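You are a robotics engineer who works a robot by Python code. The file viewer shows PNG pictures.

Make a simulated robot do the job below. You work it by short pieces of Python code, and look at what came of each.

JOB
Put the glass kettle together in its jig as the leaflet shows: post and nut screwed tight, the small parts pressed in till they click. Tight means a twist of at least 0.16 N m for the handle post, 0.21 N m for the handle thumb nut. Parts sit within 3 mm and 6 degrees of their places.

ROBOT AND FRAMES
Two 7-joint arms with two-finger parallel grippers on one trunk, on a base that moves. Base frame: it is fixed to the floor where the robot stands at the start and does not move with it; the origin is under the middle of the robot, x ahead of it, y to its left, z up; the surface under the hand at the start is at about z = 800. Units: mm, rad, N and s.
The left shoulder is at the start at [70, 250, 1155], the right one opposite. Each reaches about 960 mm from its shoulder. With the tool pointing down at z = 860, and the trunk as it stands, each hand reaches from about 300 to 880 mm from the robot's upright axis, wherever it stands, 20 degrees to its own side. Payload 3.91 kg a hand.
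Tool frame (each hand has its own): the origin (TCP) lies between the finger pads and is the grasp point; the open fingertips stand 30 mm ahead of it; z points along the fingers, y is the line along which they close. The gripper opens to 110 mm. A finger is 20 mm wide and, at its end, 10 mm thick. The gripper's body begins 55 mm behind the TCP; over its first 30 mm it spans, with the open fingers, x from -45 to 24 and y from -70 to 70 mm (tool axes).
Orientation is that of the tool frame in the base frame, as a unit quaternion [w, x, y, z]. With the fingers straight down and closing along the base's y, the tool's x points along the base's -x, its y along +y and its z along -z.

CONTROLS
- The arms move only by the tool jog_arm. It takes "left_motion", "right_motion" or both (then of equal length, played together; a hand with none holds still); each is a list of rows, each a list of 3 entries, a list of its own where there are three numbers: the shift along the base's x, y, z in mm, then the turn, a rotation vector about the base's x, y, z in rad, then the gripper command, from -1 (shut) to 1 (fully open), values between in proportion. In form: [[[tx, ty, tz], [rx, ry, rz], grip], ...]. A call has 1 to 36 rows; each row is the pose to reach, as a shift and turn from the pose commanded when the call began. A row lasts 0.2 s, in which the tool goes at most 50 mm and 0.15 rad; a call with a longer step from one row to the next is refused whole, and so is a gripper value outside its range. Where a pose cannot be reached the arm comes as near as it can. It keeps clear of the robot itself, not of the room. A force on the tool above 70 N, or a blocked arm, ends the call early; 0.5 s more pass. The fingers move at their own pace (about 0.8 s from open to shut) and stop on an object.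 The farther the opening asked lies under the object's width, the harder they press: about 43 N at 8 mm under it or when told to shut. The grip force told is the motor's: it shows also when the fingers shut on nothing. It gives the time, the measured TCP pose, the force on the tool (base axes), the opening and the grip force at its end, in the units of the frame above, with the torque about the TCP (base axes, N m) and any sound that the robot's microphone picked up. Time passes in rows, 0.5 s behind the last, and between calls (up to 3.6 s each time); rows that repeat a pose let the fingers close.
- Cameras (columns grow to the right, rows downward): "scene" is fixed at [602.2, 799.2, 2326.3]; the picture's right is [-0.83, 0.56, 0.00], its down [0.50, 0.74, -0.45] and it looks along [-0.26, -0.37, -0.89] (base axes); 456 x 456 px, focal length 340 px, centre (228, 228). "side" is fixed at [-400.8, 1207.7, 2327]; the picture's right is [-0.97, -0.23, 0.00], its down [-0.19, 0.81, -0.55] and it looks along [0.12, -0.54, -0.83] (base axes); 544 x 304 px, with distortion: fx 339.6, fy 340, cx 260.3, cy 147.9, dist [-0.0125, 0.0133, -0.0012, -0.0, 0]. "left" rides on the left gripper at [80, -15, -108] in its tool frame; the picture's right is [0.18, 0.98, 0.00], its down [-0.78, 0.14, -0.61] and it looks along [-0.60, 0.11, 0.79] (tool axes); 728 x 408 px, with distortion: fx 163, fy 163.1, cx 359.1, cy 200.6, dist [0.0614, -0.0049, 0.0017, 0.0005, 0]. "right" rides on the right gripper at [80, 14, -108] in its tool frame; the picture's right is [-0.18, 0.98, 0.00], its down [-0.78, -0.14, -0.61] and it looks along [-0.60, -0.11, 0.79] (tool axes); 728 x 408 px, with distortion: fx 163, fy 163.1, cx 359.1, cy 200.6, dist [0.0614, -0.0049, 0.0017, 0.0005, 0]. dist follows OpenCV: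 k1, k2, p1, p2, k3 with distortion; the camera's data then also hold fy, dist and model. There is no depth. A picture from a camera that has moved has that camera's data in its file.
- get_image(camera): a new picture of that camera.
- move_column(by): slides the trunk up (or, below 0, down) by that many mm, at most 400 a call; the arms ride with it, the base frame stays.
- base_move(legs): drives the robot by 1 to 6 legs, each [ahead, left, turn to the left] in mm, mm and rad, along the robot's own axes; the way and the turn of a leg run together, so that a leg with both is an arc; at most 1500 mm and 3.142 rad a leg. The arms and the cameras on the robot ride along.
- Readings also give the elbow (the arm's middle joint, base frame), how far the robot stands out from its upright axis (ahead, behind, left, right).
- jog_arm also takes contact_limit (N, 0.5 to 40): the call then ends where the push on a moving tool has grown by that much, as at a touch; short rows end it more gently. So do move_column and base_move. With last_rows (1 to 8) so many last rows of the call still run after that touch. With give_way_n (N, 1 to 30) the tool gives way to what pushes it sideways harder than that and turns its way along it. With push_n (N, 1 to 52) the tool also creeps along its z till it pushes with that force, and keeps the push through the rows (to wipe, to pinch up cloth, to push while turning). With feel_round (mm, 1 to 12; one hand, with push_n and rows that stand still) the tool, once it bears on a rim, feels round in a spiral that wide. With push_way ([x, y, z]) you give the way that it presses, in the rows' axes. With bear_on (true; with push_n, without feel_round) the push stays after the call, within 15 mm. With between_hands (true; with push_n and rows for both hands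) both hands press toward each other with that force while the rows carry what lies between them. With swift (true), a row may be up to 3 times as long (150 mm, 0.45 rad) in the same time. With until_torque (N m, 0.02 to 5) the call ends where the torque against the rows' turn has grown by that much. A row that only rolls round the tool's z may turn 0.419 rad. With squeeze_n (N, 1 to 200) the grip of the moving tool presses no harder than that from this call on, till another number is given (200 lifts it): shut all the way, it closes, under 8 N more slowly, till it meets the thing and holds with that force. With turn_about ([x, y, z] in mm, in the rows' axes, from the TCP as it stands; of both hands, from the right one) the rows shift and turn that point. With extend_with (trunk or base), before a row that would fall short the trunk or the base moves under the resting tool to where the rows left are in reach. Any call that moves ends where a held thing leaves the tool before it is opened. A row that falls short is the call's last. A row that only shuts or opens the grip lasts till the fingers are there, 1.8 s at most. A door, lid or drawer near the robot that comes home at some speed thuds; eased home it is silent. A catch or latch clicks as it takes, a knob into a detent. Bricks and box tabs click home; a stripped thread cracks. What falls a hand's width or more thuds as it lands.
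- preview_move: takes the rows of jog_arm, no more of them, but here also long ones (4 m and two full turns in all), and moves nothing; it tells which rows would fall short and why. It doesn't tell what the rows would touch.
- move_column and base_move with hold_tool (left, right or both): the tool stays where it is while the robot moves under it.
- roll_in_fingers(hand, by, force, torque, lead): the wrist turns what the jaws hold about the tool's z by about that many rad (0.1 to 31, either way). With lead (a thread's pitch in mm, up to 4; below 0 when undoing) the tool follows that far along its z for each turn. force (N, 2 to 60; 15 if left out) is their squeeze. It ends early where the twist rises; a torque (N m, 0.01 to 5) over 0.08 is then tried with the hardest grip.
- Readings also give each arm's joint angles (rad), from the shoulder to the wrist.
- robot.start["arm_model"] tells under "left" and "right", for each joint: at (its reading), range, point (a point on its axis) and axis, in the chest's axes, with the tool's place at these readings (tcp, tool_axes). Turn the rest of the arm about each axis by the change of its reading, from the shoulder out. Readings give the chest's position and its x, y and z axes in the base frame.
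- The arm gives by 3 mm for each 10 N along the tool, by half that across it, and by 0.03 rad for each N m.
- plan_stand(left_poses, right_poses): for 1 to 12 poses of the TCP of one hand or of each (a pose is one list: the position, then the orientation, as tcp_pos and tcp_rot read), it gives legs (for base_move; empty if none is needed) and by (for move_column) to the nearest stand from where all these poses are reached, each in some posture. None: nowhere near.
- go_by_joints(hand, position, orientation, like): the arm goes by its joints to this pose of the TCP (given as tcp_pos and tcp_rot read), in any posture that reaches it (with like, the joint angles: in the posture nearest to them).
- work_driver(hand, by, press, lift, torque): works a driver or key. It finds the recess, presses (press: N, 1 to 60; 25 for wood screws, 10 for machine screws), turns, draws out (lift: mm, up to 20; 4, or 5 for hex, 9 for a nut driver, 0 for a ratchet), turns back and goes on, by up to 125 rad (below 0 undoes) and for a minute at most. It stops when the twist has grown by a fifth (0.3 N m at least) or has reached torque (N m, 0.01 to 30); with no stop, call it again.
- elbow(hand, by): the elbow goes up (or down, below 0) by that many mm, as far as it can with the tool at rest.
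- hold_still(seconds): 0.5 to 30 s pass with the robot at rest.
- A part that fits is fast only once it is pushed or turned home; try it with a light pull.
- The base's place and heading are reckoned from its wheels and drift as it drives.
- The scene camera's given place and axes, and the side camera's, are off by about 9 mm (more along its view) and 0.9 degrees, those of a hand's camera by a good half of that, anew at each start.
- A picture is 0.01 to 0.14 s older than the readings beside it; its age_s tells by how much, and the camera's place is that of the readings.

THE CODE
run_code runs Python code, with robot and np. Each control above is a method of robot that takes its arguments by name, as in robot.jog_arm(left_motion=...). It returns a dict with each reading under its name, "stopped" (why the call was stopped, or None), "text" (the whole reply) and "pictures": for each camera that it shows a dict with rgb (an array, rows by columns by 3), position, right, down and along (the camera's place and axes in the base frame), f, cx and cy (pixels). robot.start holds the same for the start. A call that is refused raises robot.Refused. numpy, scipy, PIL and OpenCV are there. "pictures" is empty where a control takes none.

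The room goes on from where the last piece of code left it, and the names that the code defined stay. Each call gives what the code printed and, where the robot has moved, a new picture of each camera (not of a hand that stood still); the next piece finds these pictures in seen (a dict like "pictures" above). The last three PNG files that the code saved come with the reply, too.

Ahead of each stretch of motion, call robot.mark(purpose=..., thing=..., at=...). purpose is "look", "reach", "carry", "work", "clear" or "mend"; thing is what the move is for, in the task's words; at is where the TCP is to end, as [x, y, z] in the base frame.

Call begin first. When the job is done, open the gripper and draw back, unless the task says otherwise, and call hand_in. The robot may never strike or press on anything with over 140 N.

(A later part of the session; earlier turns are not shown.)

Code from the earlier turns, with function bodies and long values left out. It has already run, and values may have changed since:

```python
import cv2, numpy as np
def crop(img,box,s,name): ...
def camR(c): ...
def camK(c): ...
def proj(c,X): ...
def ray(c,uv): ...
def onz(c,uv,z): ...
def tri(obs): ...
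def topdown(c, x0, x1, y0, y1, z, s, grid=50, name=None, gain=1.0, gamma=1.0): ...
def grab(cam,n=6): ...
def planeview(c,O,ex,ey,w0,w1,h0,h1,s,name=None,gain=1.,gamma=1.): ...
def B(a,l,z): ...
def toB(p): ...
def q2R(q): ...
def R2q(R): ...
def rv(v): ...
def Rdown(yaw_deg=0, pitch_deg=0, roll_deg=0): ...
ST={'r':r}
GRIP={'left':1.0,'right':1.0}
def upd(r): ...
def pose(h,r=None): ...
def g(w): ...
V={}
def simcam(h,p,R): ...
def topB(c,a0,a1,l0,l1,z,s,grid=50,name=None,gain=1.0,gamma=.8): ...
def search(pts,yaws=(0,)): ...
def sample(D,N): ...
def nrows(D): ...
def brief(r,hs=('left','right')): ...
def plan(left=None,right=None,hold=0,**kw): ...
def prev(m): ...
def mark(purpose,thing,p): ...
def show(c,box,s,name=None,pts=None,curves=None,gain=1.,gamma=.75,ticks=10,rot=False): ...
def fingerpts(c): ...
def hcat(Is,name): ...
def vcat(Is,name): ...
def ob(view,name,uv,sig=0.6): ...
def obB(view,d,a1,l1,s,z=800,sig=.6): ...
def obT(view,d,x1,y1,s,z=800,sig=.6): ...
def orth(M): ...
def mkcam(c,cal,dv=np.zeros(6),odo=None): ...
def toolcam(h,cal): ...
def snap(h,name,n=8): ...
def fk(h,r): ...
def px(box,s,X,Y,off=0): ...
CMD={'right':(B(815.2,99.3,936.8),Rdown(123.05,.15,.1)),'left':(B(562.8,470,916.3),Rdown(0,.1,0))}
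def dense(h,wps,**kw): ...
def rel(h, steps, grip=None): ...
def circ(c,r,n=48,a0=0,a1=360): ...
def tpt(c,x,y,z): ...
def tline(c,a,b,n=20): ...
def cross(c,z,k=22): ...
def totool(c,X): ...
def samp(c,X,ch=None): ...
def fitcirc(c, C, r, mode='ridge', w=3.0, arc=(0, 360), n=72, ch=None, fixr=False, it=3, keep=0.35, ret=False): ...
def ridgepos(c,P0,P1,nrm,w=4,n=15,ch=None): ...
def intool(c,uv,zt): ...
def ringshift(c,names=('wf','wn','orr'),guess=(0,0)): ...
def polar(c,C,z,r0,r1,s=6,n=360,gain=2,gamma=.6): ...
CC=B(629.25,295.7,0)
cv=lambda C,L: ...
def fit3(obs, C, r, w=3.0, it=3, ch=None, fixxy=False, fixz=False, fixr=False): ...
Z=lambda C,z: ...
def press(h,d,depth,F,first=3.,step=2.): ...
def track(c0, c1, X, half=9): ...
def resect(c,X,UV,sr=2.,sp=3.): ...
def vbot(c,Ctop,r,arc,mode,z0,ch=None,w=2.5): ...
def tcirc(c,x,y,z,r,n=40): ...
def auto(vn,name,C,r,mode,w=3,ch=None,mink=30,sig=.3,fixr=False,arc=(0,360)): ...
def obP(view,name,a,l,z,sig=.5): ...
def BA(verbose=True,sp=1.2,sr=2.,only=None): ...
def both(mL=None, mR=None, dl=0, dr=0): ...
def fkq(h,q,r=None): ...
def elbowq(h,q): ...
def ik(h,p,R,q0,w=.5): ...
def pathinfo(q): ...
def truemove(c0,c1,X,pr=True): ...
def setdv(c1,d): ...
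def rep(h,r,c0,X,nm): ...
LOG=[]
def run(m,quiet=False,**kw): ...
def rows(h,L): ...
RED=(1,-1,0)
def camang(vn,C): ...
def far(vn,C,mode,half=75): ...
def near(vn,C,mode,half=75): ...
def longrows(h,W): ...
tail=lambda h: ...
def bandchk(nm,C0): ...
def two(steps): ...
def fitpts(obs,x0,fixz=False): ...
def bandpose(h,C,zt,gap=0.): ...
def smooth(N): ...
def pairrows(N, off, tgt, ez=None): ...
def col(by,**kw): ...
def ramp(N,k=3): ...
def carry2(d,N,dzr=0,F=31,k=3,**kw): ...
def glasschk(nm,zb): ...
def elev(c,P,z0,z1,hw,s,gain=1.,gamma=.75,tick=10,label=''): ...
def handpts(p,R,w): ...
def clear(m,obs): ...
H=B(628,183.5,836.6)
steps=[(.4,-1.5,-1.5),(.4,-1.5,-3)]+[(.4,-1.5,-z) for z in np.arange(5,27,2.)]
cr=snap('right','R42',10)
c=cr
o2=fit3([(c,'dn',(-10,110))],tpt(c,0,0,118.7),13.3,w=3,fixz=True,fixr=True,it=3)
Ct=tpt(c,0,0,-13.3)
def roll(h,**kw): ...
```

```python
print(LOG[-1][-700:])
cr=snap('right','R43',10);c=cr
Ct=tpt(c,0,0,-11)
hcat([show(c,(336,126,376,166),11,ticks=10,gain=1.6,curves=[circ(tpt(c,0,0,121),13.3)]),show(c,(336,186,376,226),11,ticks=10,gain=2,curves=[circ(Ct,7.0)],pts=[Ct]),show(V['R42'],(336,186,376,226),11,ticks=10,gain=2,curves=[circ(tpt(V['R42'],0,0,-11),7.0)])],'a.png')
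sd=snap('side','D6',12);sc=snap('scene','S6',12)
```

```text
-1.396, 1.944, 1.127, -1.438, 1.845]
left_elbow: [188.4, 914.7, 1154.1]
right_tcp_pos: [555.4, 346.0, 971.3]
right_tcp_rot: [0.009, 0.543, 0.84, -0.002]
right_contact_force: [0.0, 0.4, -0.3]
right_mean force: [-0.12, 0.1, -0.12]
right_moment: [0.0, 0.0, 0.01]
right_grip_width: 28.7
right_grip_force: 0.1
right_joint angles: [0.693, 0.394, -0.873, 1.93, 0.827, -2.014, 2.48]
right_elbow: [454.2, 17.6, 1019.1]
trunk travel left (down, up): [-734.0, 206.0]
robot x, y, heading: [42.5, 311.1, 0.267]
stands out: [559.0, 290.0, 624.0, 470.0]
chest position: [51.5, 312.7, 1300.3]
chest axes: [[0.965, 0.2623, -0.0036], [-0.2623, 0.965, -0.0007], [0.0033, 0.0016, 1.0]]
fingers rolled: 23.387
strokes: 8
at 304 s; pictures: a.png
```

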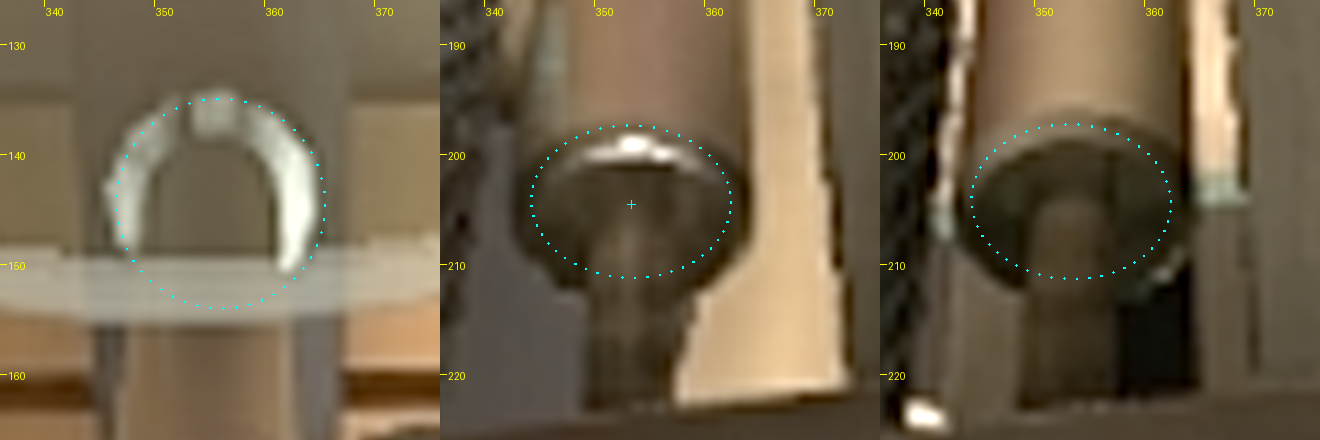

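```python
r=roll('right',by=25,force=15,torque=0.25,lead=1.0)
print(LOG[-1][-300:])
```

```text
right B [627.7 182.7 971.9] ypr [-47.63   0.87  -0.11] F [0.2 0.7 0.4] M [ 0.01 -0.   -0.02] w 28.1 0.1 q [0.771, 0.45, -0.974, 1.932, 0.915, -1.941, 1.958] elb [ 458. -123. 1045.]
t: 325.6 | fingers rolled: 2.618 | strokes: 3 | stopped: the twist at the wrist rose to the torque asked for | stopped: the twist at the wrist rose to the torque asked for | chest z 1298.8
ot x, y, heading: [42.6, 311.1, 0.267]
stands out: [558.0, 290.0, 624.0, 489.0]
chest position: [49.0, 312.8, 1298.8]
chest axes: [[0.965, 0.2623, -0.0036], [-0.2623, 0.965, -0.0007], [0.0033, 0.0016, 1.0]]
fingers rolled: 2.618
strokes: 3
stopped: the twist at the wrist rose to the torque asked for
at 326 s; pictures: scene, right, side
```

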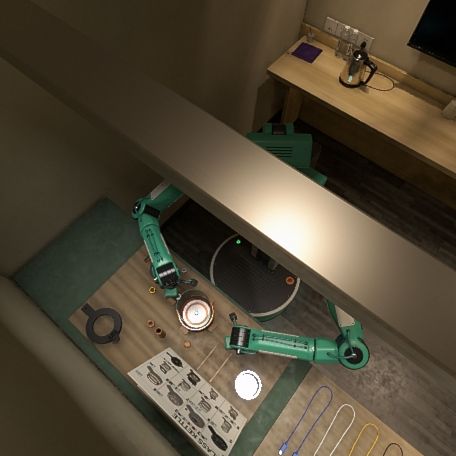

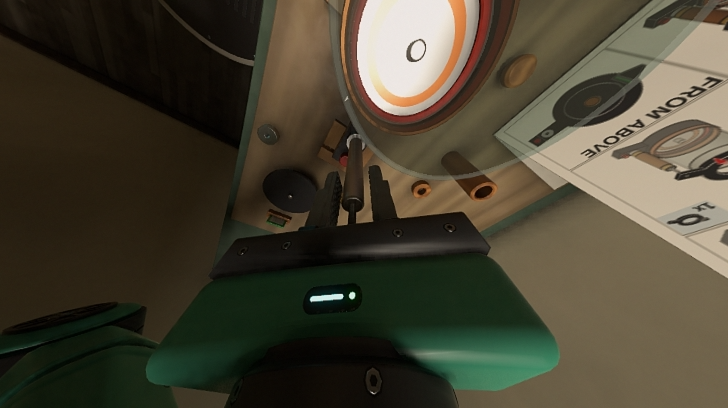

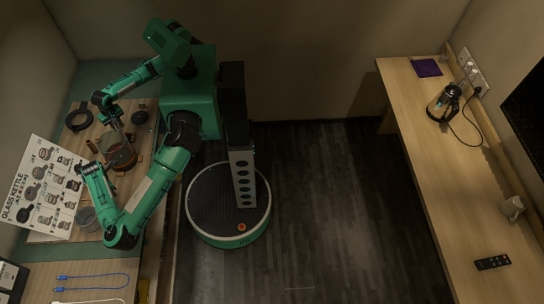

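```python
for k in ['R39','R40','R41','R42']:
    print(k,fit3([(k,'ridge',(0,360))],B(680,68,821.3),11.5,w=6,it=4,fixz=True,ch=RED))
cr=snap('right','R44',10)
print('sleeve',[fit3([(k,'ridge',(0,360))],B(788,235,906),12.5,w=5,it=4,fixz=True,ch=RED) for k in('R37','R38','R43','b9r','b10r')])
print('sleeve',fit3([(k,'ridge',(0,360)) for k in('R37','R38','R43','b9r','b10r','b7r')],B(788,235,906),12.5,w=5,it=4,ch=RED))
q0=np.array(ST['r']['right_joint angles'])
for yaw in(-55,-70,-85):
  for pt in(-45,-50):
    R=Rdown(yaw,pt);q=q0;s=''
    for P in(B(680,68,814),Z(H,1020),Z(H,857)):
        q,e=ik('right',P-R@[0,0,24],R,q);s+=' %s %.0f'%(q.round(2),e)
    print(yaw,pt,s)
```

```text
R39 (array([676.  ,  66.69, 821.3 ]), 11.82, [40], 0.13)
R40 (array([676.2 ,  65.96, 821.3 ]), 11.85, [42], 0.14)
R41 (array([676.7 ,  66.09, 821.3 ]), 11.66, [49], 0.08)
R42 (array([676.52,  66.74, 821.3 ]), 11.77, [51], 0.11)
sleeve [(array([788.19, 233.9 , 906.  ]), 12.45, [49], 0.16), (array([787.58, 234.42, 906.  ]), 12.4, [50], 0.14), (array([786.94, 234.21, 906.  ]), 12.43, [60], 0.09), (array([785.79, 234.3 , 906.  ]), 12.43, [60], 0.12), (array([785.52, 234.83, 906.  ]), 12.36, [60], 0.11)]
sleeve (array([787.3 , 234.6 , 905.01]), 12.46, [49, 50, 60, 60, 60, 60], 0.56)
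-55 -45  [ 0.57  0.48 -0.57  1.17  1.41 -1.77  1.27] 0 [ 0.66  0.45 -0.55  1.73  1.59 -1.88  1.92] 0 [ 0.51  0.43 -0.65  1.5   1.42 -1.7   1.6 ] 0
-55 -50  [ 0.58  0.45 -0.54  1.09  1.45 -1.81  1.23] 0 [ 0.63  0.43 -0.51  1.69  1.64 -1.89  1.9 ] 0 [ 0.5   0.41 -0.61  1.45  1.48 -1.72  1.56] 0
-70 -45  [ 0.46  0.52 -0.47  1.3   1.42 -1.63  1.48] 0 [ 0.56  0.48 -0.47  1.85  1.51 -1.75  2.12] 0 [ 0.4   0.46 -0.56  1.62  1.37 -1.56  1.8 ] 0
-70 -50  [ 0.46  0.49 -0.43  1.24  1.47 -1.66  1.43] 0 [ 0.53  0.47 -0.43  1.82  1.56 -1.74  2.08] 0 [ 0.38  0.44 -0.51  1.58  1.42 -1.57  1.74] 0
-85 -45  [ 0.34  0.53 -0.38  1.43  1.38 -1.48  1.69] 0 [ 0.46  0.49 -0.4   1.97  1.38 -1.64  2.33] 0 [ 0.28  0.47 -0.48  1.74  1.26 -1.42  2.  ] 0
-85 -50  [ 0.32  0.51 -0.33  1.39  1.44 -1.5   1.63] 0 [ 0.42  0.47 -0.35  1.95  1.43 -1.61  2.28] 0 [ 0.25  0.44 -0.42  1.71  1.32 -1.42  1.93] 0
at 326 s; pictures: none, as the robot has not moved
```

```python
F2=B(676.4,66.3,821.3);RF=Rdown(-75,-46);GT=np.array([-5.4,0,28.4])
PO=B(627.8,183.6,0)
OBS={'glass':(Z(CC,982),69),'post':(Z(PO,981),9),'stud':(Z(PO,1007),3),'sleeve':(B(787.5,234.3,906),15),'basket':(B(714,640,892),51),'lid':(B(580,23,831),52),'filter':(B(570,-62,860),30),'holder':(B(788,165,824),17),'collar':(B(921,9,850),80)}
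pr,Rr=CMD['right'];u=-Rr[:,0]
tp=Z(F2,814+38)-RF@GT
m=plan(right=[(pr+u*38,Rr,g(32),16),(B(684,85,945),Rdown(-62,-20),g(42),35),(tp,RF,g(44),30)],blend=20)
clear(m,OBS);print(toB(tp),len(m['right_motion']))
print(robot.preview_move(**m)['text'])
mark('reach','brass ferrule',tp-[0,0,38])
r=run(m);cr=snap('right','R45',10)
o=fit3([(cr,'ridge',(0,360))],F2,11.6,w=5,it=4,fixz=True,ch=RED);print(o,totool(cr,B(*o[0])).round(1))
```

```text
right glass [21, 35, 43, 65, 81, 84, 105, 131, 142, 148, 150]
right post [4, 11, 24, 39, 61, 76, 77, 87, 97, 101, 103]
right stud [10, 17, 18, 42, 55, 59, 70, 93, 103, 107, 109]
right lid [107, 108, 106, 98, 89, 79, 65, 48, 32, 23, 22]
[680.71660866  50.19019718 875.61273264] 11
every row is in reach
right B [681.   48.9 875.3] ypr [-74.91 -45.97   0.1 ] F [ 0.1 -0.1 -0.8] M [-0.   -0.01 -0.02] w 43.2 0.1 q [0.534, 0.705, -0.686, 1.449, 1.653, -1.438, 1.639] elb [ 365. -217. 1040.]
t: 328.3 | right joints allow a turn about the tool's z of: [1.396, -4.538] | stopped: None | chest z 1299.1
(array([678.54,  64.39, 821.3 ]), 11.4, [25], 0.11) [-28.    1.6  48.7]
at 328 s; pictures: scene, right, side
```

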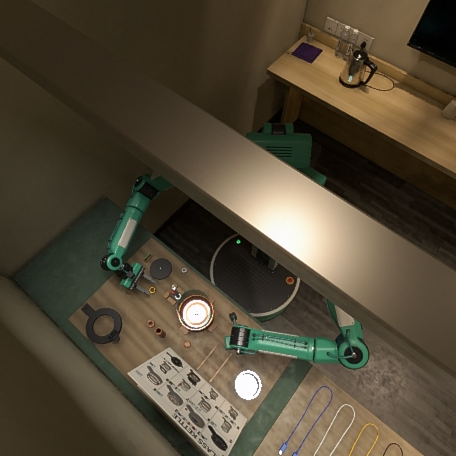

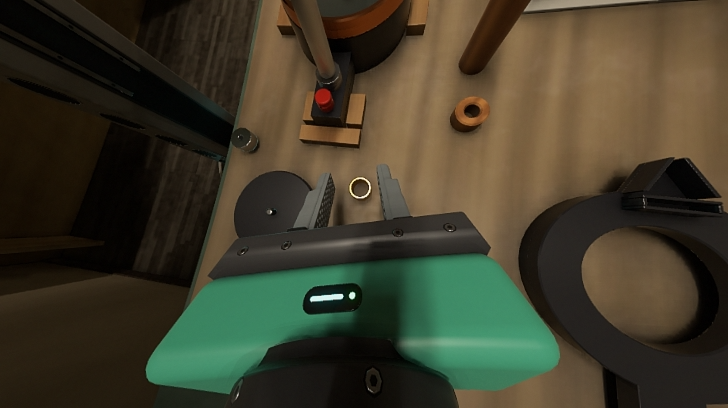

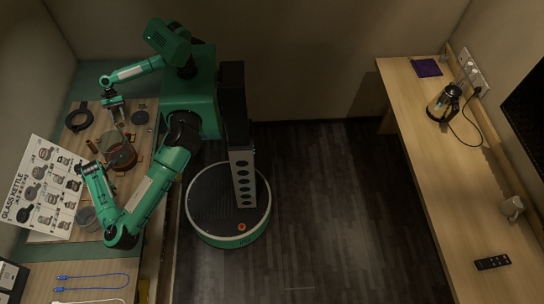

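```python
o=fit3([(cr,'ridge',(0,360))],B(678.5,64.4,821.3),11.6,w=5,it=4,fixz=True);print(o)
F2=B(*o[0])
hcat([show(cr,(295,30,375,130),7,ticks=10,gain=1.5,curves=[circ(B(629,181.8,836.6),13.4,)[::2]]),show(cr,(335,165,385,210),10,ticks=10,curves=[circ(F2,11.5)]),elev(cr,B(629.5,182,0),820,900,30,8,gain=1.6)],'a.png')
```

```text
(array([676.67,  67.6 , 821.3 ]), 11.62, [60], 0.04)
at 328 s; pictures: a.png
```

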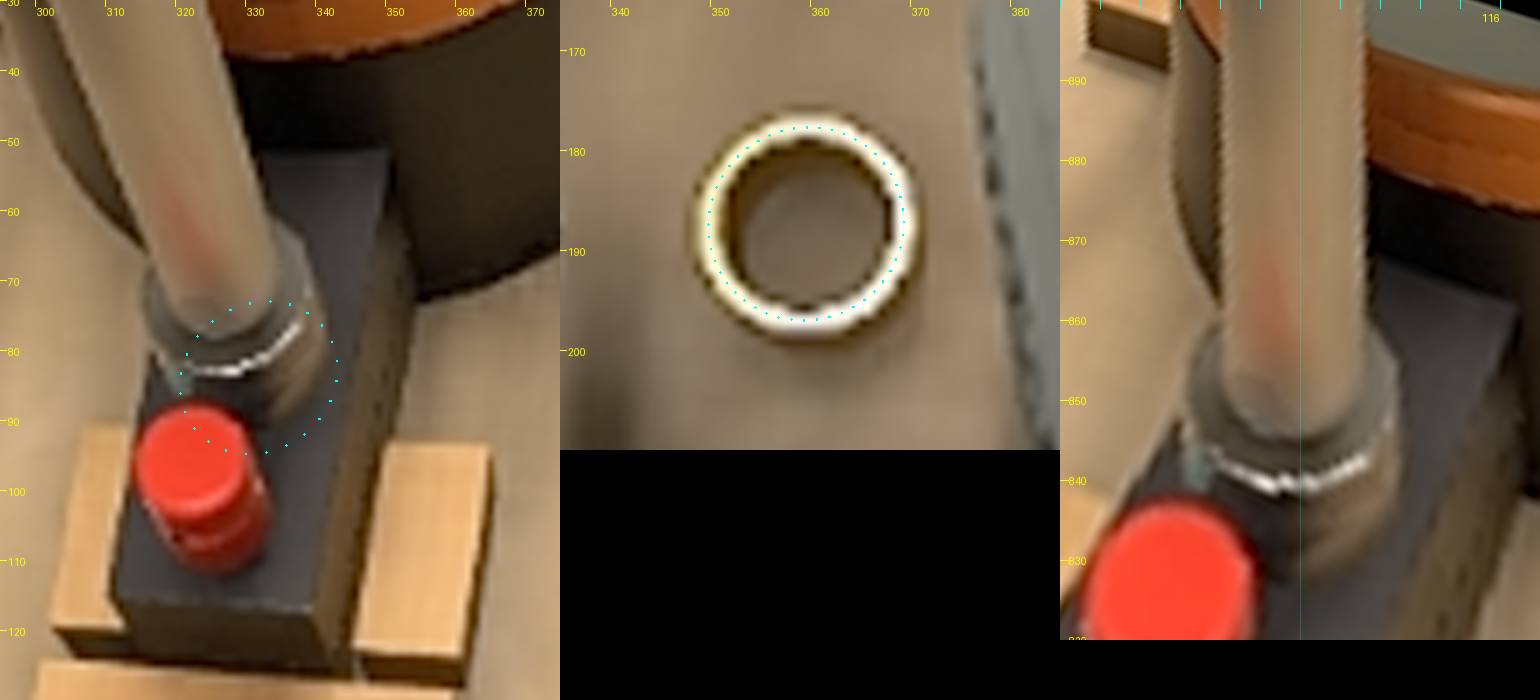

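```python
tp=Z(F2,814)-RF@GT
m=plan(right=[(tp+[0,0,8],RF,g(38),14),(tp,RF,g(36),4)],blend=0)
last=m['right_motion'][-1];m['right_motion']+=[[last[0],last[1],last[2]],[last[0],last[1],-1]]
r=run(m,squeeze_n=40);cr=snap('right','R46',10)
o=fit3([(cr,'ridge',(0,360))],F2,11.6,w=4,it=4,fixz=True);print(o,totool(cr,B(*o[0])).round(1),toB(tp))
show(cr,(320,135,390,205),9,name='a.png',ticks=10,curves=[circ(B(*o[0]),11.5)])
```

```text
right B [680.2  52.7 837. ] ypr [-7.473e+01 -4.557e+01 -3.000e-02] F [ 0.2 -0.4 -0.6] M [0.01 0.01 0.  ] w 24.9 42.9 q [0.515, 0.667, -0.703, 1.37, 1.625, -1.408, 1.573] elb [ 368. -203. 1028.]
t: 330.3 | right joints allow a turn about the tool's z of: [1.396, -4.538] | stopped: None | chest z 1299.0
(array([675.48,  68.05, 821.3 ]), 11.57, [60], 0.05) [ 0.  -0.5 22.4] [680.98660866  51.49019718 837.61273264]
at 330 s; pictures: scene, right, side, a.png
```

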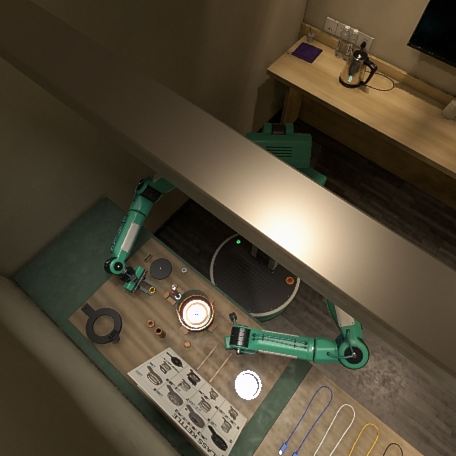

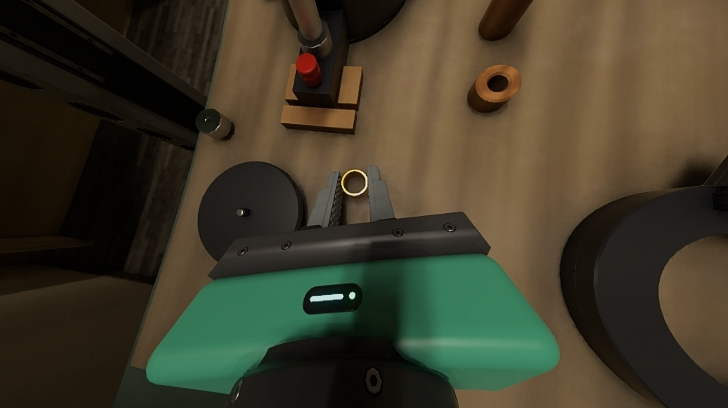

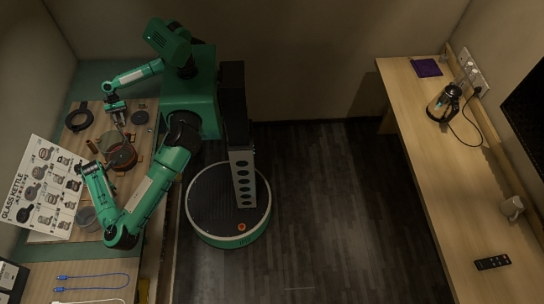

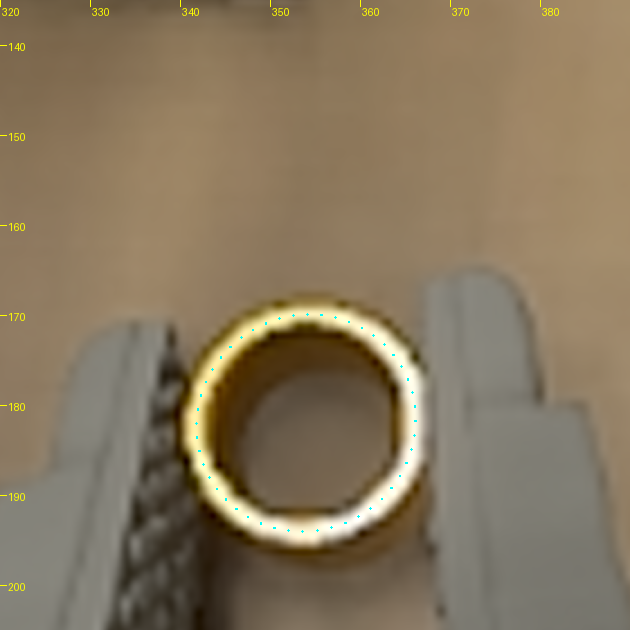

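```python
FT=np.array([0,-.5,22.4]);RFh=Rdown(-74.73,-45.6)
pr,Rr=CMD['right']
def at(P,ztop): return Z(P,ztop)-RFh@FT
mark('carry','brass ferrule',at(PO,864.5))
m=plan(right=[(pr+[0,0,30],RFh,-1,20),(at(B(645,135,0),1036),RFh,-1,42),(at(PO,1034),RFh,-1,22),(at(PO,1003),RFh,-1,10)],blend=[20,30,8])
clear(m,OBS)
for a in m['right_motion'][-9:]: print(toB(pr+a[0]+RFh@FT).round(0),end=' ')
print(robot.preview_move(**m)['text'])
r=run(m);cr=snap('right','R47',10)
o=fit3([(cr,'ridge',(0,360))],tpt(cr,*FT),11.6,w=4,it=4,fixz=True);print(o,totool(cr,B(*o[0])).round(1))
show(cr,(320,135,390,215),9,name='a.png',ticks=10,curves=[circ(B(*o[0]),11.5)],pts=[Z(PO,z) for z in(981,1007)])
```

```text
right glass [149, 147, 134, 119, 104, 89, 69, 52, 42, 40, 31, 26, 26]
right post [101, 100, 86, 71, 56, 41, 36, 39, 37, 27, 18, 10, 7]
right stud [107, 106, 92, 77, 62, 47, 26, 19, 11, 1, -2, -2, -2]
right lid [33, 36, 46, 81, 119, 156, 186, 189, 187, 177, 168, 160, 157]
[657. 109. 965.] [ 651.  123. 1002.] [ 643.  142. 1032.] [ 636.  162. 1035.] [ 629.  181. 1033.] [ 628.  184. 1023.] [ 628.  184. 1014.] [ 628.  184. 1006.] [ 628.  184. 1003.] every row is in reach
right B [ 632.7  168.6 1019.9] ypr [-7.473e+01 -4.557e+01 -3.000e-02] F [ 0.4  0.3 -0.5] M [ 0.02 -0.02  0.01] w 24.9 43.1 q [0.649, 0.667, -0.719, 1.869, 1.614, -1.445, 2.159] elb [ 401. -202. 1051.]
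t: 333.2 | right joints allow a turn about the tool's z of: [0.873, -5.061] | stopped: None | chest z 1299.2
(array([ 627.95,  183.98, 1004.22]), 11.56, [32], 0.07) [ 0.  -0.5 22.4]
at 333 s; pictures: scene, right, side, a.png
```

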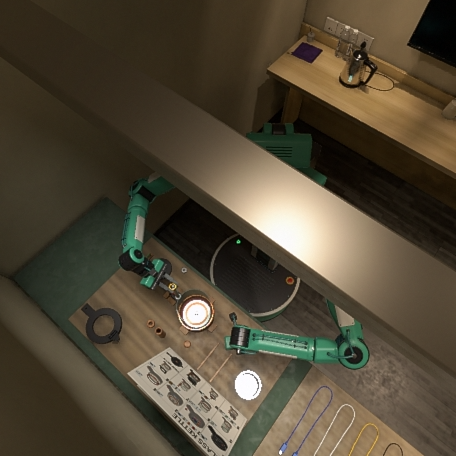

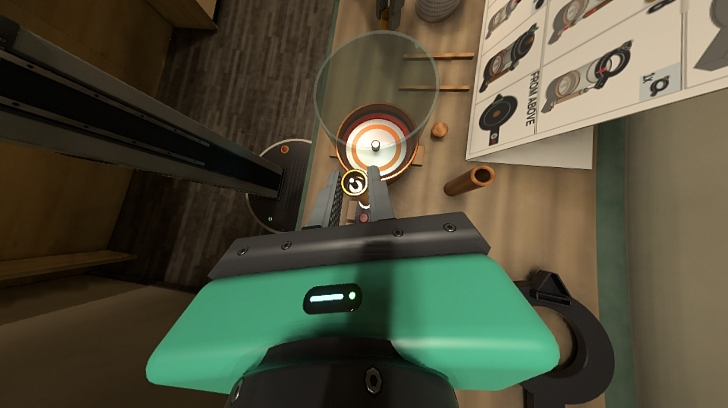

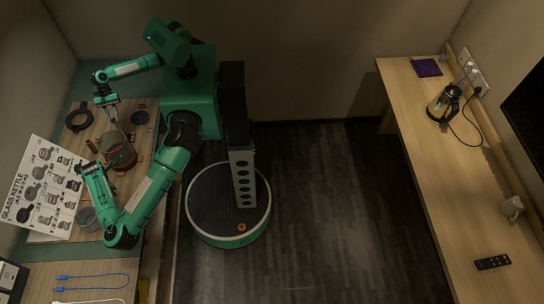

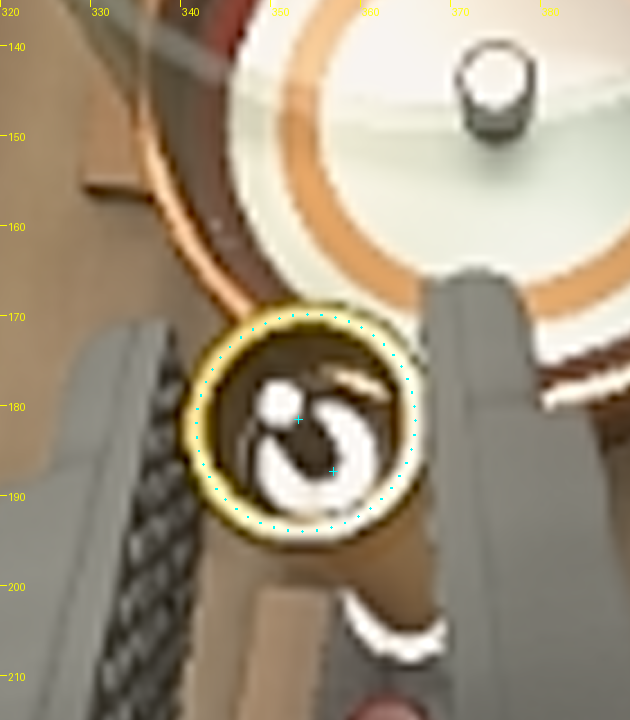

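```python
a=onz(cr,np.array([351.0,179.6]),1007);b=onz(cr,np.array([355.1,185.5]),981)
print(toB(a).round(2),toB(b).round(2),o[0],toB(CMD['right'][0]-pose('right')[0]).round(2))
o3=fit3([(cr,'dn',(0,360))],b,7,w=2.5,it=3,fixz=True);print(o3)
o4=fit3([(cr,'dn',(0,360))],a,2.5,w=1.5,it=3,fixz=True);print(o4)
print(onz(cr,np.array([365,198.5]),849),toB(onz(cr,np.array([365,198.5]),849)))
```

```text
[ 625.46  185.19 1007.  ] [625.43 185.37 981.  ] [ 627.95  183.98 1004.22] [-0.11 -0.22 -0.8 ]
(array([625.56, 184.93, 981.  ]), 7.03, [48], 0.09)
(array([ 625.61,  184.9 , 1007.  ]), 2.26, [60], 0.05)
[550.4380625  350.12429657 849.        ] [624.26533445 189.37232084 849.        ]
at 333 s; pictures: none, as the robot has not moved
```

```python
d=(-2.3,1.1)
zs=[1.5,3,5,7,9.5,12,15,20]+list(np.arange(25,136,5.))+[137,139,141,143]
print(len(zs))
steps=[(d[0]*min(1,(i+1)/2),d[1]*min(1,(i+1)/2),-z) for i,z in enumerate(zs)]
r=run(rel('right',steps),contact_limit=6)
cr=snap('right','R48',10);print('ferrule top',toB(tpt(cr,*FT)).round(1))
show(cr,(300,100,410,215),6,name='a.png',ticks=10)
```

```text
35
right B [632.1 169.6 879.4] ypr [-7.473e+01 -4.557e+01 -3.000e-02] F [-0.2  0.2 -1.4] M [ 0.    0.   -0.01] w 24.9 42.9 q [0.496, 0.613, -0.787, 1.669, 1.51, -1.311, 1.902] elb [ 364. -186. 1013.]
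t: 340.9 | right joints allow a turn about the tool's z of: [1.047, -4.887] | stopped in row 35 (right hand): the force on the tool changed by as much as was asked; the commanded pose now lies on the row's line, as far along as the tool got | stopped: stopped in row 35 (right hand): the force on the tool changed by as much as was asked; the commanded pose now lies on the row's line, as far along as the tool got | chest z 1299.1
ferrule top [627.4 184.9 863.7]
at 341 s; pictures: scene, right, side, a.png
```

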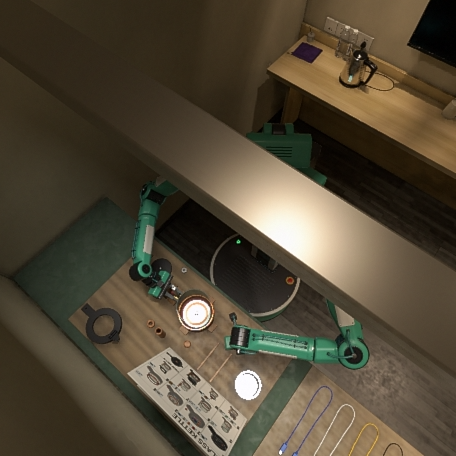

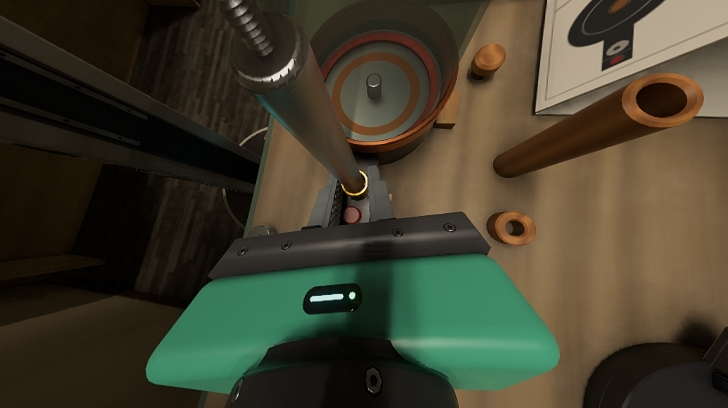

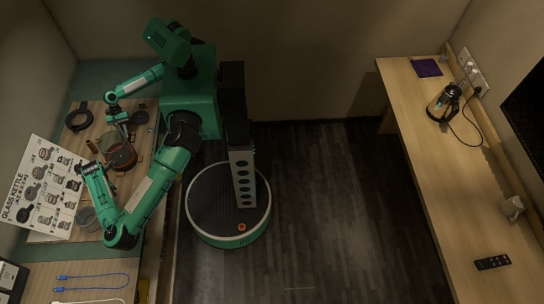

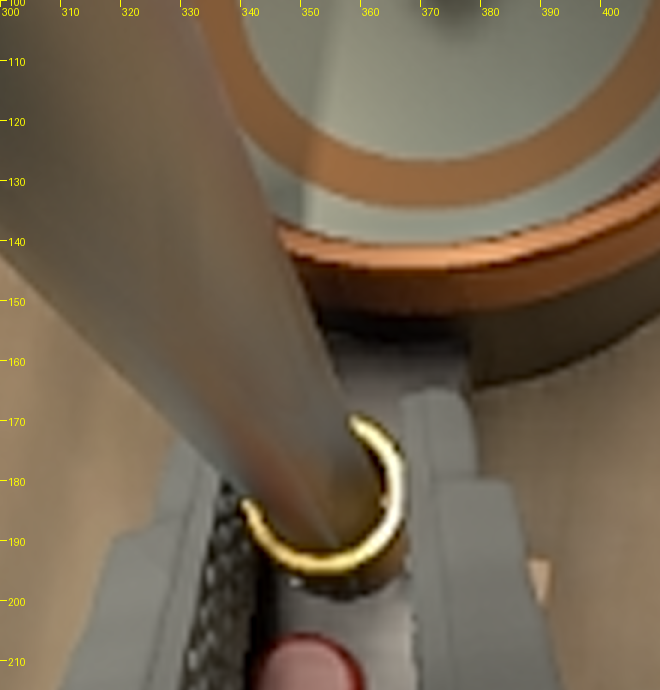

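```python
SL=B(787.3,234.5,905.5);PO=B(626.5,184.8,0)
OBS.update(post=(Z(PO,981),9),stud=(Z(PO,1007),3))
pr,Rr=CMD['right'];zt=Rr[:,2]
mo=rows('right',[(0,0,0,g(32)),(0,0,0,g(38))])
GRIP['right']=g(38)
m=plan(right=[(pr-zt*38+[0,0,4],Rr,g(38),16),(B(700,130,965),Rdown(-35,-22),g(44),35),(B(770,205,968),Rdown(30,-3),g(48),35),(Z(SL,952),Rdown(55),g(48),20)],blend=[15,35,20])
m['right_motion']=mo['right_motion']+m['right_motion']
clear(m,OBS);print(len(m['right_motion']),robot.preview_move(**m)['text'])
```

```text
right glass [22, 22, 28, 39, 48, 52, 56, 60, 64, 68, 69, 68, 66, 62, 55, 50, 46, 44, 42, 39, 39, 39, 41, 41]
right post [5, 8, 9, 8, 10, 15, 21, 30, 40, 50, 58, 65, 70, 75, 81, 87, 89, 88, 87, 83, 79, 74, 69, 73]
right stud [11, 14, 15, 14, 16, 21, 27, 36, 46, 56, 64, 68, 69, 68, 67, 67, 66, 66, 63, 58, 56, 66, 75, 79]
right sleeve [105, 105, 107, 112, 114, 106, 96, 92, 89, 81, 76, 67, 57, 56, 46, 37, 29, 28, 27, 25, 22, 18, 14, 12]
24 every row is in reach
at 341 s; pictures: scene, side
```

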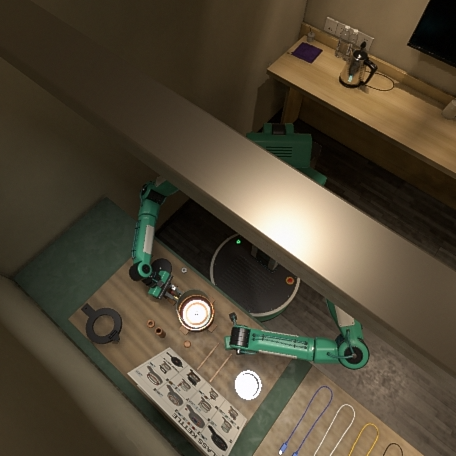

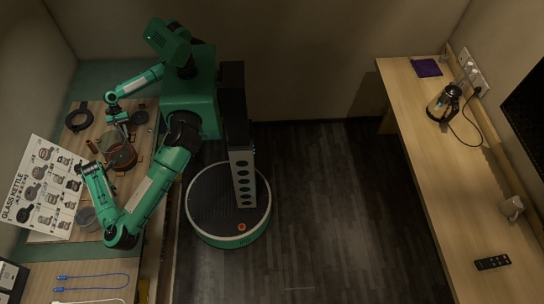

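```python
mark('reach','wooden grip sleeve',Z(SL,904))
r=run(m);cr=snap('right','R49',10)
o=fit3([(cr,'ridge',(0,360))],SL,12.45,w=5,it=4,fixr=True,ch=RED);print(o,totool(cr,B(*o[0])).round(1))
o=fit3([(cr,'ridge',(0,360))],SL,12.45,w=5,it=4,fixz=True,ch=RED);print(o,totool(cr,B(*o[0])).round(1))
show(cr,(315,125,395,205),8,name='a.png',ticks=10,curves=[circ(B(*o[0]),12.45),circ(Z(B(*o[0]),806.2),15)])
```

```text
right B [786.  236.2 952. ] ypr [5.504e+01 4.000e-02 2.500e-01] F [-0.2 -0.6  1. ] M [ 0.01  0.03 -0.03] w 48.3 0.1 q [1.14, 0.276, -1.293, 1.302, 1.133, -1.597, -0.005] elb [ 553.  -57. 1143.]
t: 346.6 | right joints allow a turn about the tool's z of: [3.665, -2.967] | stopped: None | chest z 1301.3
(array([784.24, 230.93, 916.61]), 12.45, [22], 0.09) [ 5.4 -1.8 35.4]
(array([788.95, 234.81, 905.5 ]), 13.18, [20], 0.09) [-0.5 -3.5 46.5]
at 347 s; pictures: scene, right, side, a.png
```

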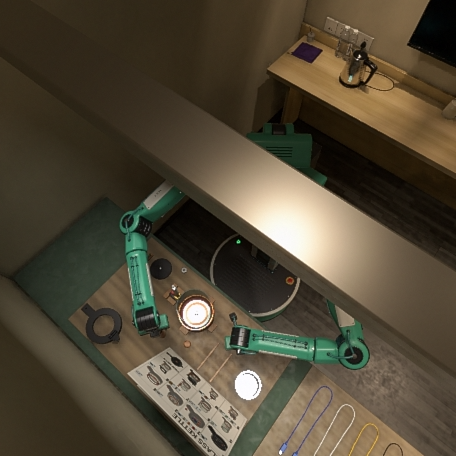

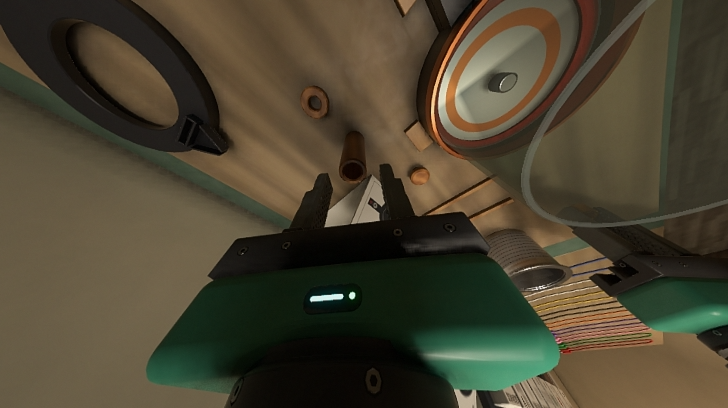

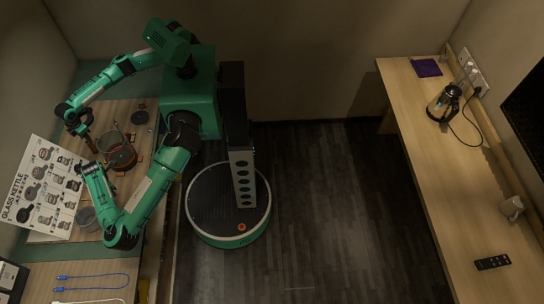

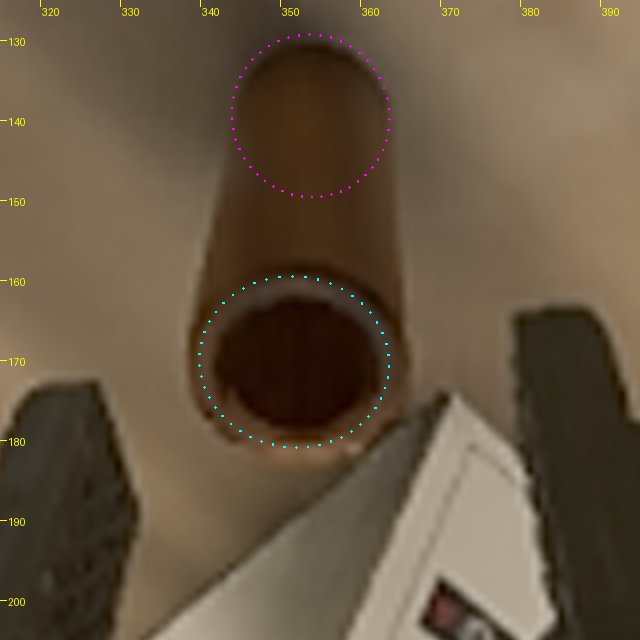

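```python
o=fit3([(cr,'up',(0,360))],B(788.8,235,905.5),10.2,w=3,it=4,fixz=True,ch=RED);print(o,totool(cr,B(*o[0])).round(1))
SL=B(*o[0]);assert np.linalg.norm(toB(SL)[:2]-[788.5,235])<2
R55=Rdown(55)
m=plan(right=[(Z(SL,940),R55,g(46),8),(Z(SL,912),R55,g(42),14),(Z(SL,904),R55,g(40),5)],blend=4)
last=m['right_motion'][-1];m['right_motion']+=[[last[0],last[1],last[2]],[last[0],last[1],-1]]
r=run(m,squeeze_n=30);cr=snap('right','R50',10)
o=fit3([(cr,'up',(0,360))],SL,10.2,w=3,it=4,fixz=True,ch=RED);print(o,totool(cr,B(*o[0])).round(1))
show(cr,(315,135,395,225),7,name='a.png',ticks=10,gain=1.5,curves=[circ(B(*o[0]),o[1]),circ(Z(B(*o[0]),806.2),14.5)])
```

```text
(array([789.55, 235.08, 905.5 ]), 10.46, [28], 0.28) [-1.1 -3.8 46.5]
right B [787.6 234.6 904.1] ypr [55.04 -0.15  0.39] F [ 0.8 -0.1 -0.4] M [ 0.01 -0.01  0.  ] w 29.1 28.9 q [1.086, 0.251, -1.312, 1.22, 1.093, -1.524, -0.047] elb [ 545.  -44. 1119.]
t: 349.1 | right joints allow a turn about the tool's z of: [3.665, -2.967] | stopped: None | chest z 1301.3
(array([788.63, 237.7 , 905.5 ]), 10.07, [33], 0.19) [-3.1  0.9 -1.4]
at 349 s; pictures: scene, right, side, a.png
```

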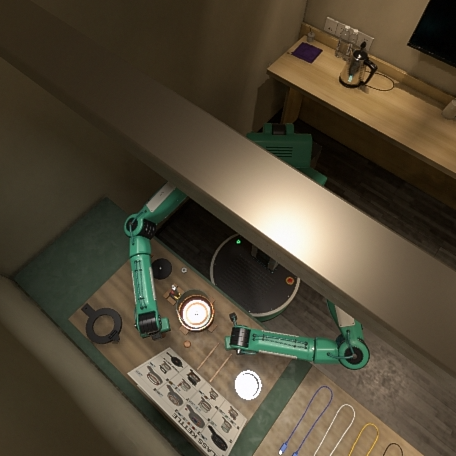

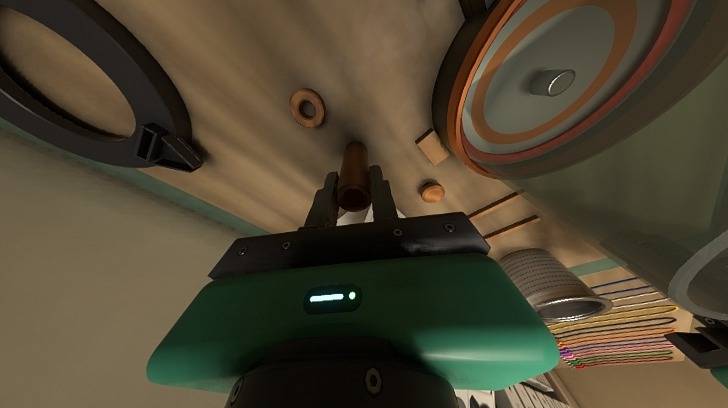

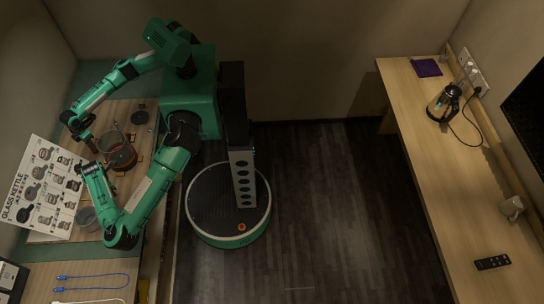

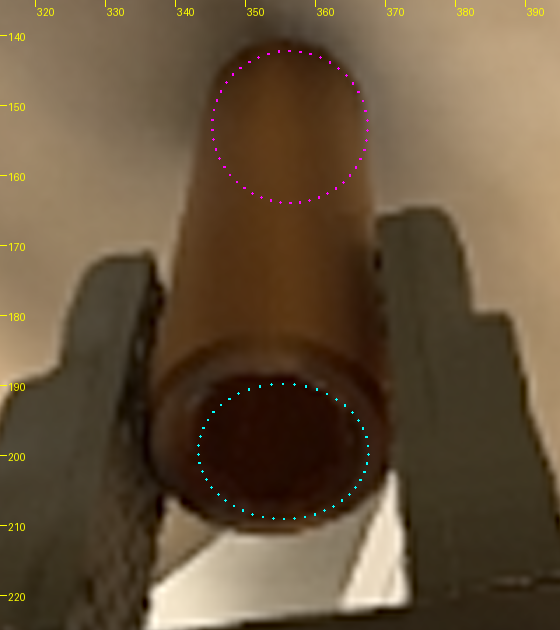

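```python
pr,Rr=CMD['right'];ST_=np.array([-1.8,0,98])
def atS(P,zb): return Z(P,zb)-R55@ST_
mark('carry','wooden grip sleeve',atS(PO,863.7))
m=plan(right=[(pr+[0,0,40],R55,-1,22),(atS(B(715,205,0),1024),R55,-1,45),(atS(PO,1022),R55,-1,28),(atS(PO,1014),R55,-1,6)],blend=[20,45,5])
for a in m['right_motion']: print(toB(pr+a[0]+R55@ST_).round(0),end=' ')
r=run(m);cr=snap('right','R51',10)
show(cr,(325,110,385,170),12,name='a.png',ticks=10,gain=1.5,curves=[circ(tpt(cr,*ST_),14.8),circ(Z(PO,981),8),circ(Z(PO,863.7),13)])
```

```text
[790. 236. 818.] [789. 236. 839.] [778. 232. 873.] [762. 225. 913.] [745. 218. 952.] [728. 211. 992.] [ 701.  202. 1017.] [ 676.  196. 1023.] [ 650.  190. 1023.] [ 627.  185. 1020.] [ 626.  185. 1016.] [ 626.  185. 1014.] right B [ 625.3  183.3 1113.1] ypr [55.04 -0.21  0.29] F [ 0.6 -0.3  0. ] M [ 0.05 -0.02  0.02] w 29.1 29.0 q [1.393, 0.59, -1.346, 2.004, 1.489, -1.745, 0.424] elb [ 534. -172. 1242.]
t: 351.9 | right joints allow a turn about the tool's z of: [2.618, -3.316] | stopped: None | chest z 1298.5
at 352 s; pictures: scene, right, side, a.png
```

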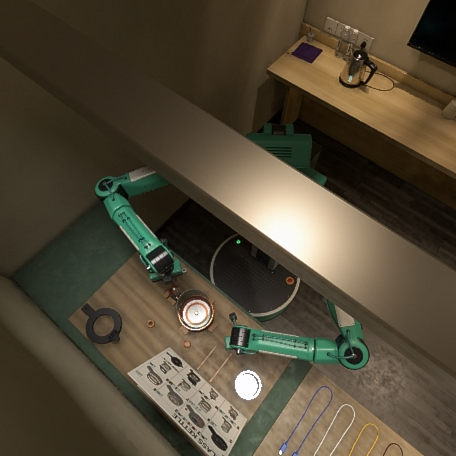

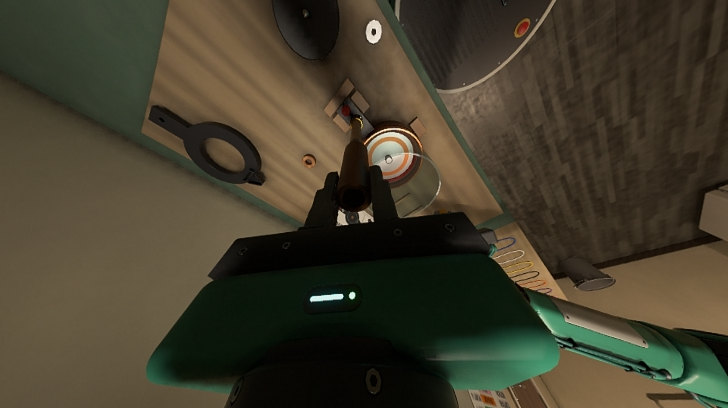

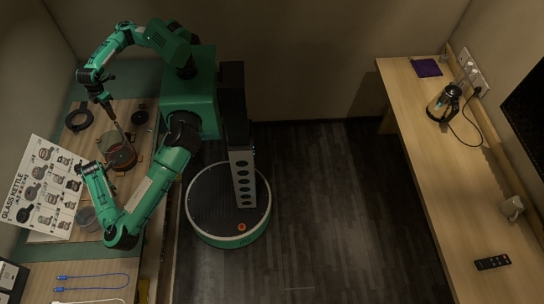

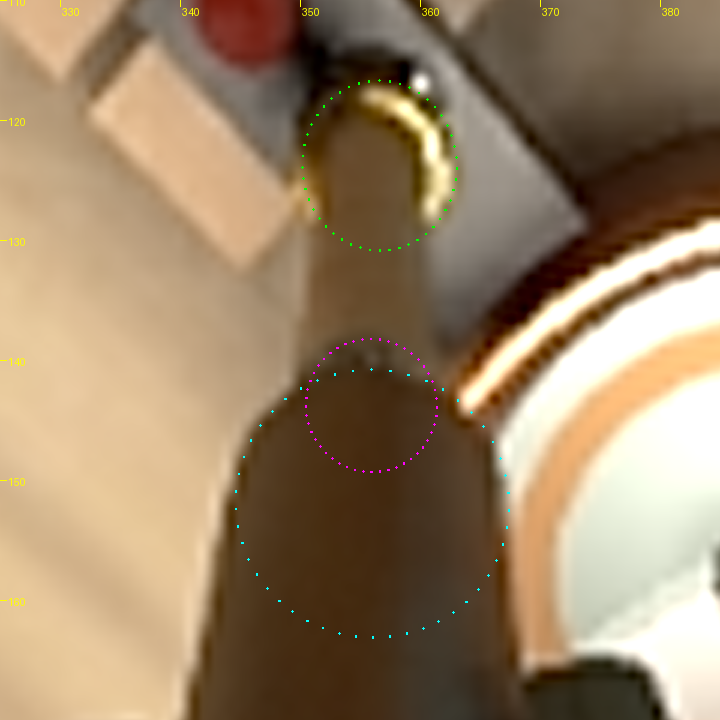

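```python
S=tpt(cr,-1.8,-.3,98);Pq=Z(PO,981)+cr['Rt']@[0,-.9,0]
d=toB(Pq-S)[:2];print(toB(S).round(1),toB(Pq).round(1),d.round(2),toB(CMD['right'][0]-pose('right')[0]).round(2))
zs=[5,10,15,20,25,29,32,34.5,37,41]+list(np.arange(46,147,5.))+[149,151,153,155]
steps=[(d[0]*min(1,(i+1)/2),d[1]*min(1,(i+1)/2),-z) for i,z in enumerate(zs)];print(len(zs))
r=run(rel('right',steps),contact_limit=6)
cr=snap('right','R52',10);print('sleeve bottom',toB(tpt(cr,*ST_)).round(1))
```

```text
[ 626.   184.6 1015.1] [627.2 184.3 981. ] [ 1.23 -0.34] [ 0.08 -0.01 -0.71]
35
right B [626.2 181.8 960.3] ypr [54.94 -0.09  0.07] F [-0.3  0.5 -0.3] M [ 0.   -0.03 -0.03] w 29.1 29.4 q [1.18, 0.588, -1.499, 1.922, 1.213, -1.543, 0.363] elb [ 510. -173. 1170.]
t: 359.6 | right joints allow a turn about the tool's z of: [2.967, -3.316] | stopped in row 35 (right hand): the force on the tool changed by as much as was asked; the commanded pose now lies on the row's line, as far along as the tool got | stopped: stopped in row 35 (right hand): the force on the tool changed by as much as was asked; the commanded pose now lies on the row's line, as far along as the tool got | chest z 1298.4
sleeve bottom [627.  183.2 862.3]
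at 360 s; pictures: scene, right, side
```

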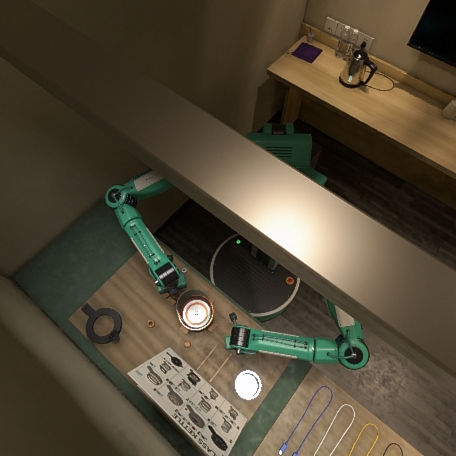

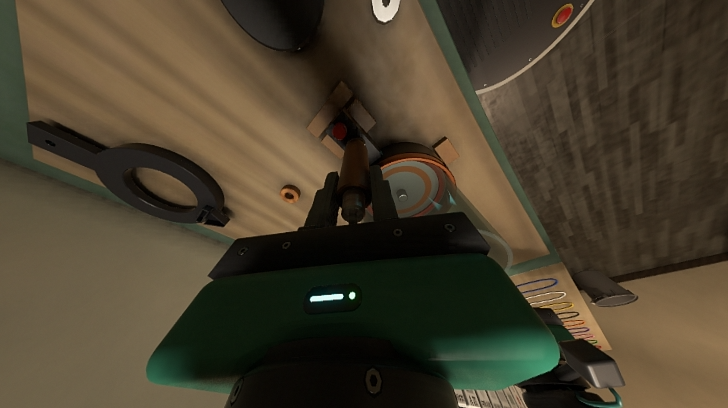

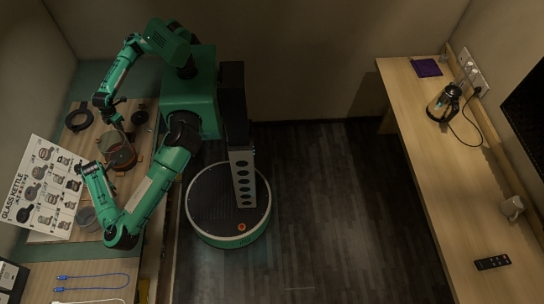

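```python
Is=[]
for k in ['R45','R49','R52','b10r','R23','R24']:
    c=V[k];P=np.array([B(921+a,9+l,z) for a in(-80,80) for l in(-130,100) for z in(806,850)]);uv=proj(c,P);uv=uv[uv[:,0]>-5000]
    x0,y0=np.clip(uv.min(0),0,None);x1,y1=np.minimum(uv.max(0),[728,408]);print(k,toB(c['position']).round(0),x0,y0,x1,y1)
    if x1-x0>20 and y1-y0>20: Is.append(show(c,(x0,y0,x1,y1),min(4,620/(x1-x0),520/(y1-y0)),ticks=20,gain=1.6))
vcat([hcat(Is[:3],None),hcat(Is[3:],None)],'a.png')
```

```text
R45 [ 704.   31. 1007.] 512.7952900702735 153.7239985943074 728.0 408.0
R49 [ 727.  182. 1060.] 0.0 17.193169660862964 255.1001961447094 188.37152768669193
R52 [ 567.  128. 1069.] 0.0 73.1804013162688 249.61171249743893 247.58200453067303
b10r [ 630.  253. 1145.] 510.4586133665224 41.95070030464527 697.6835731968347 236.77385712150615
R23 [ 868.  135. 1043.] 200.44501923619904 16.09989858942805 387.43831048382515 61.75302414779728
R24 [868. 139. 954.] 26.227885392819076 0.0 422.9188318717545 45.32649668727694
at 360 s; pictures: a.png
```

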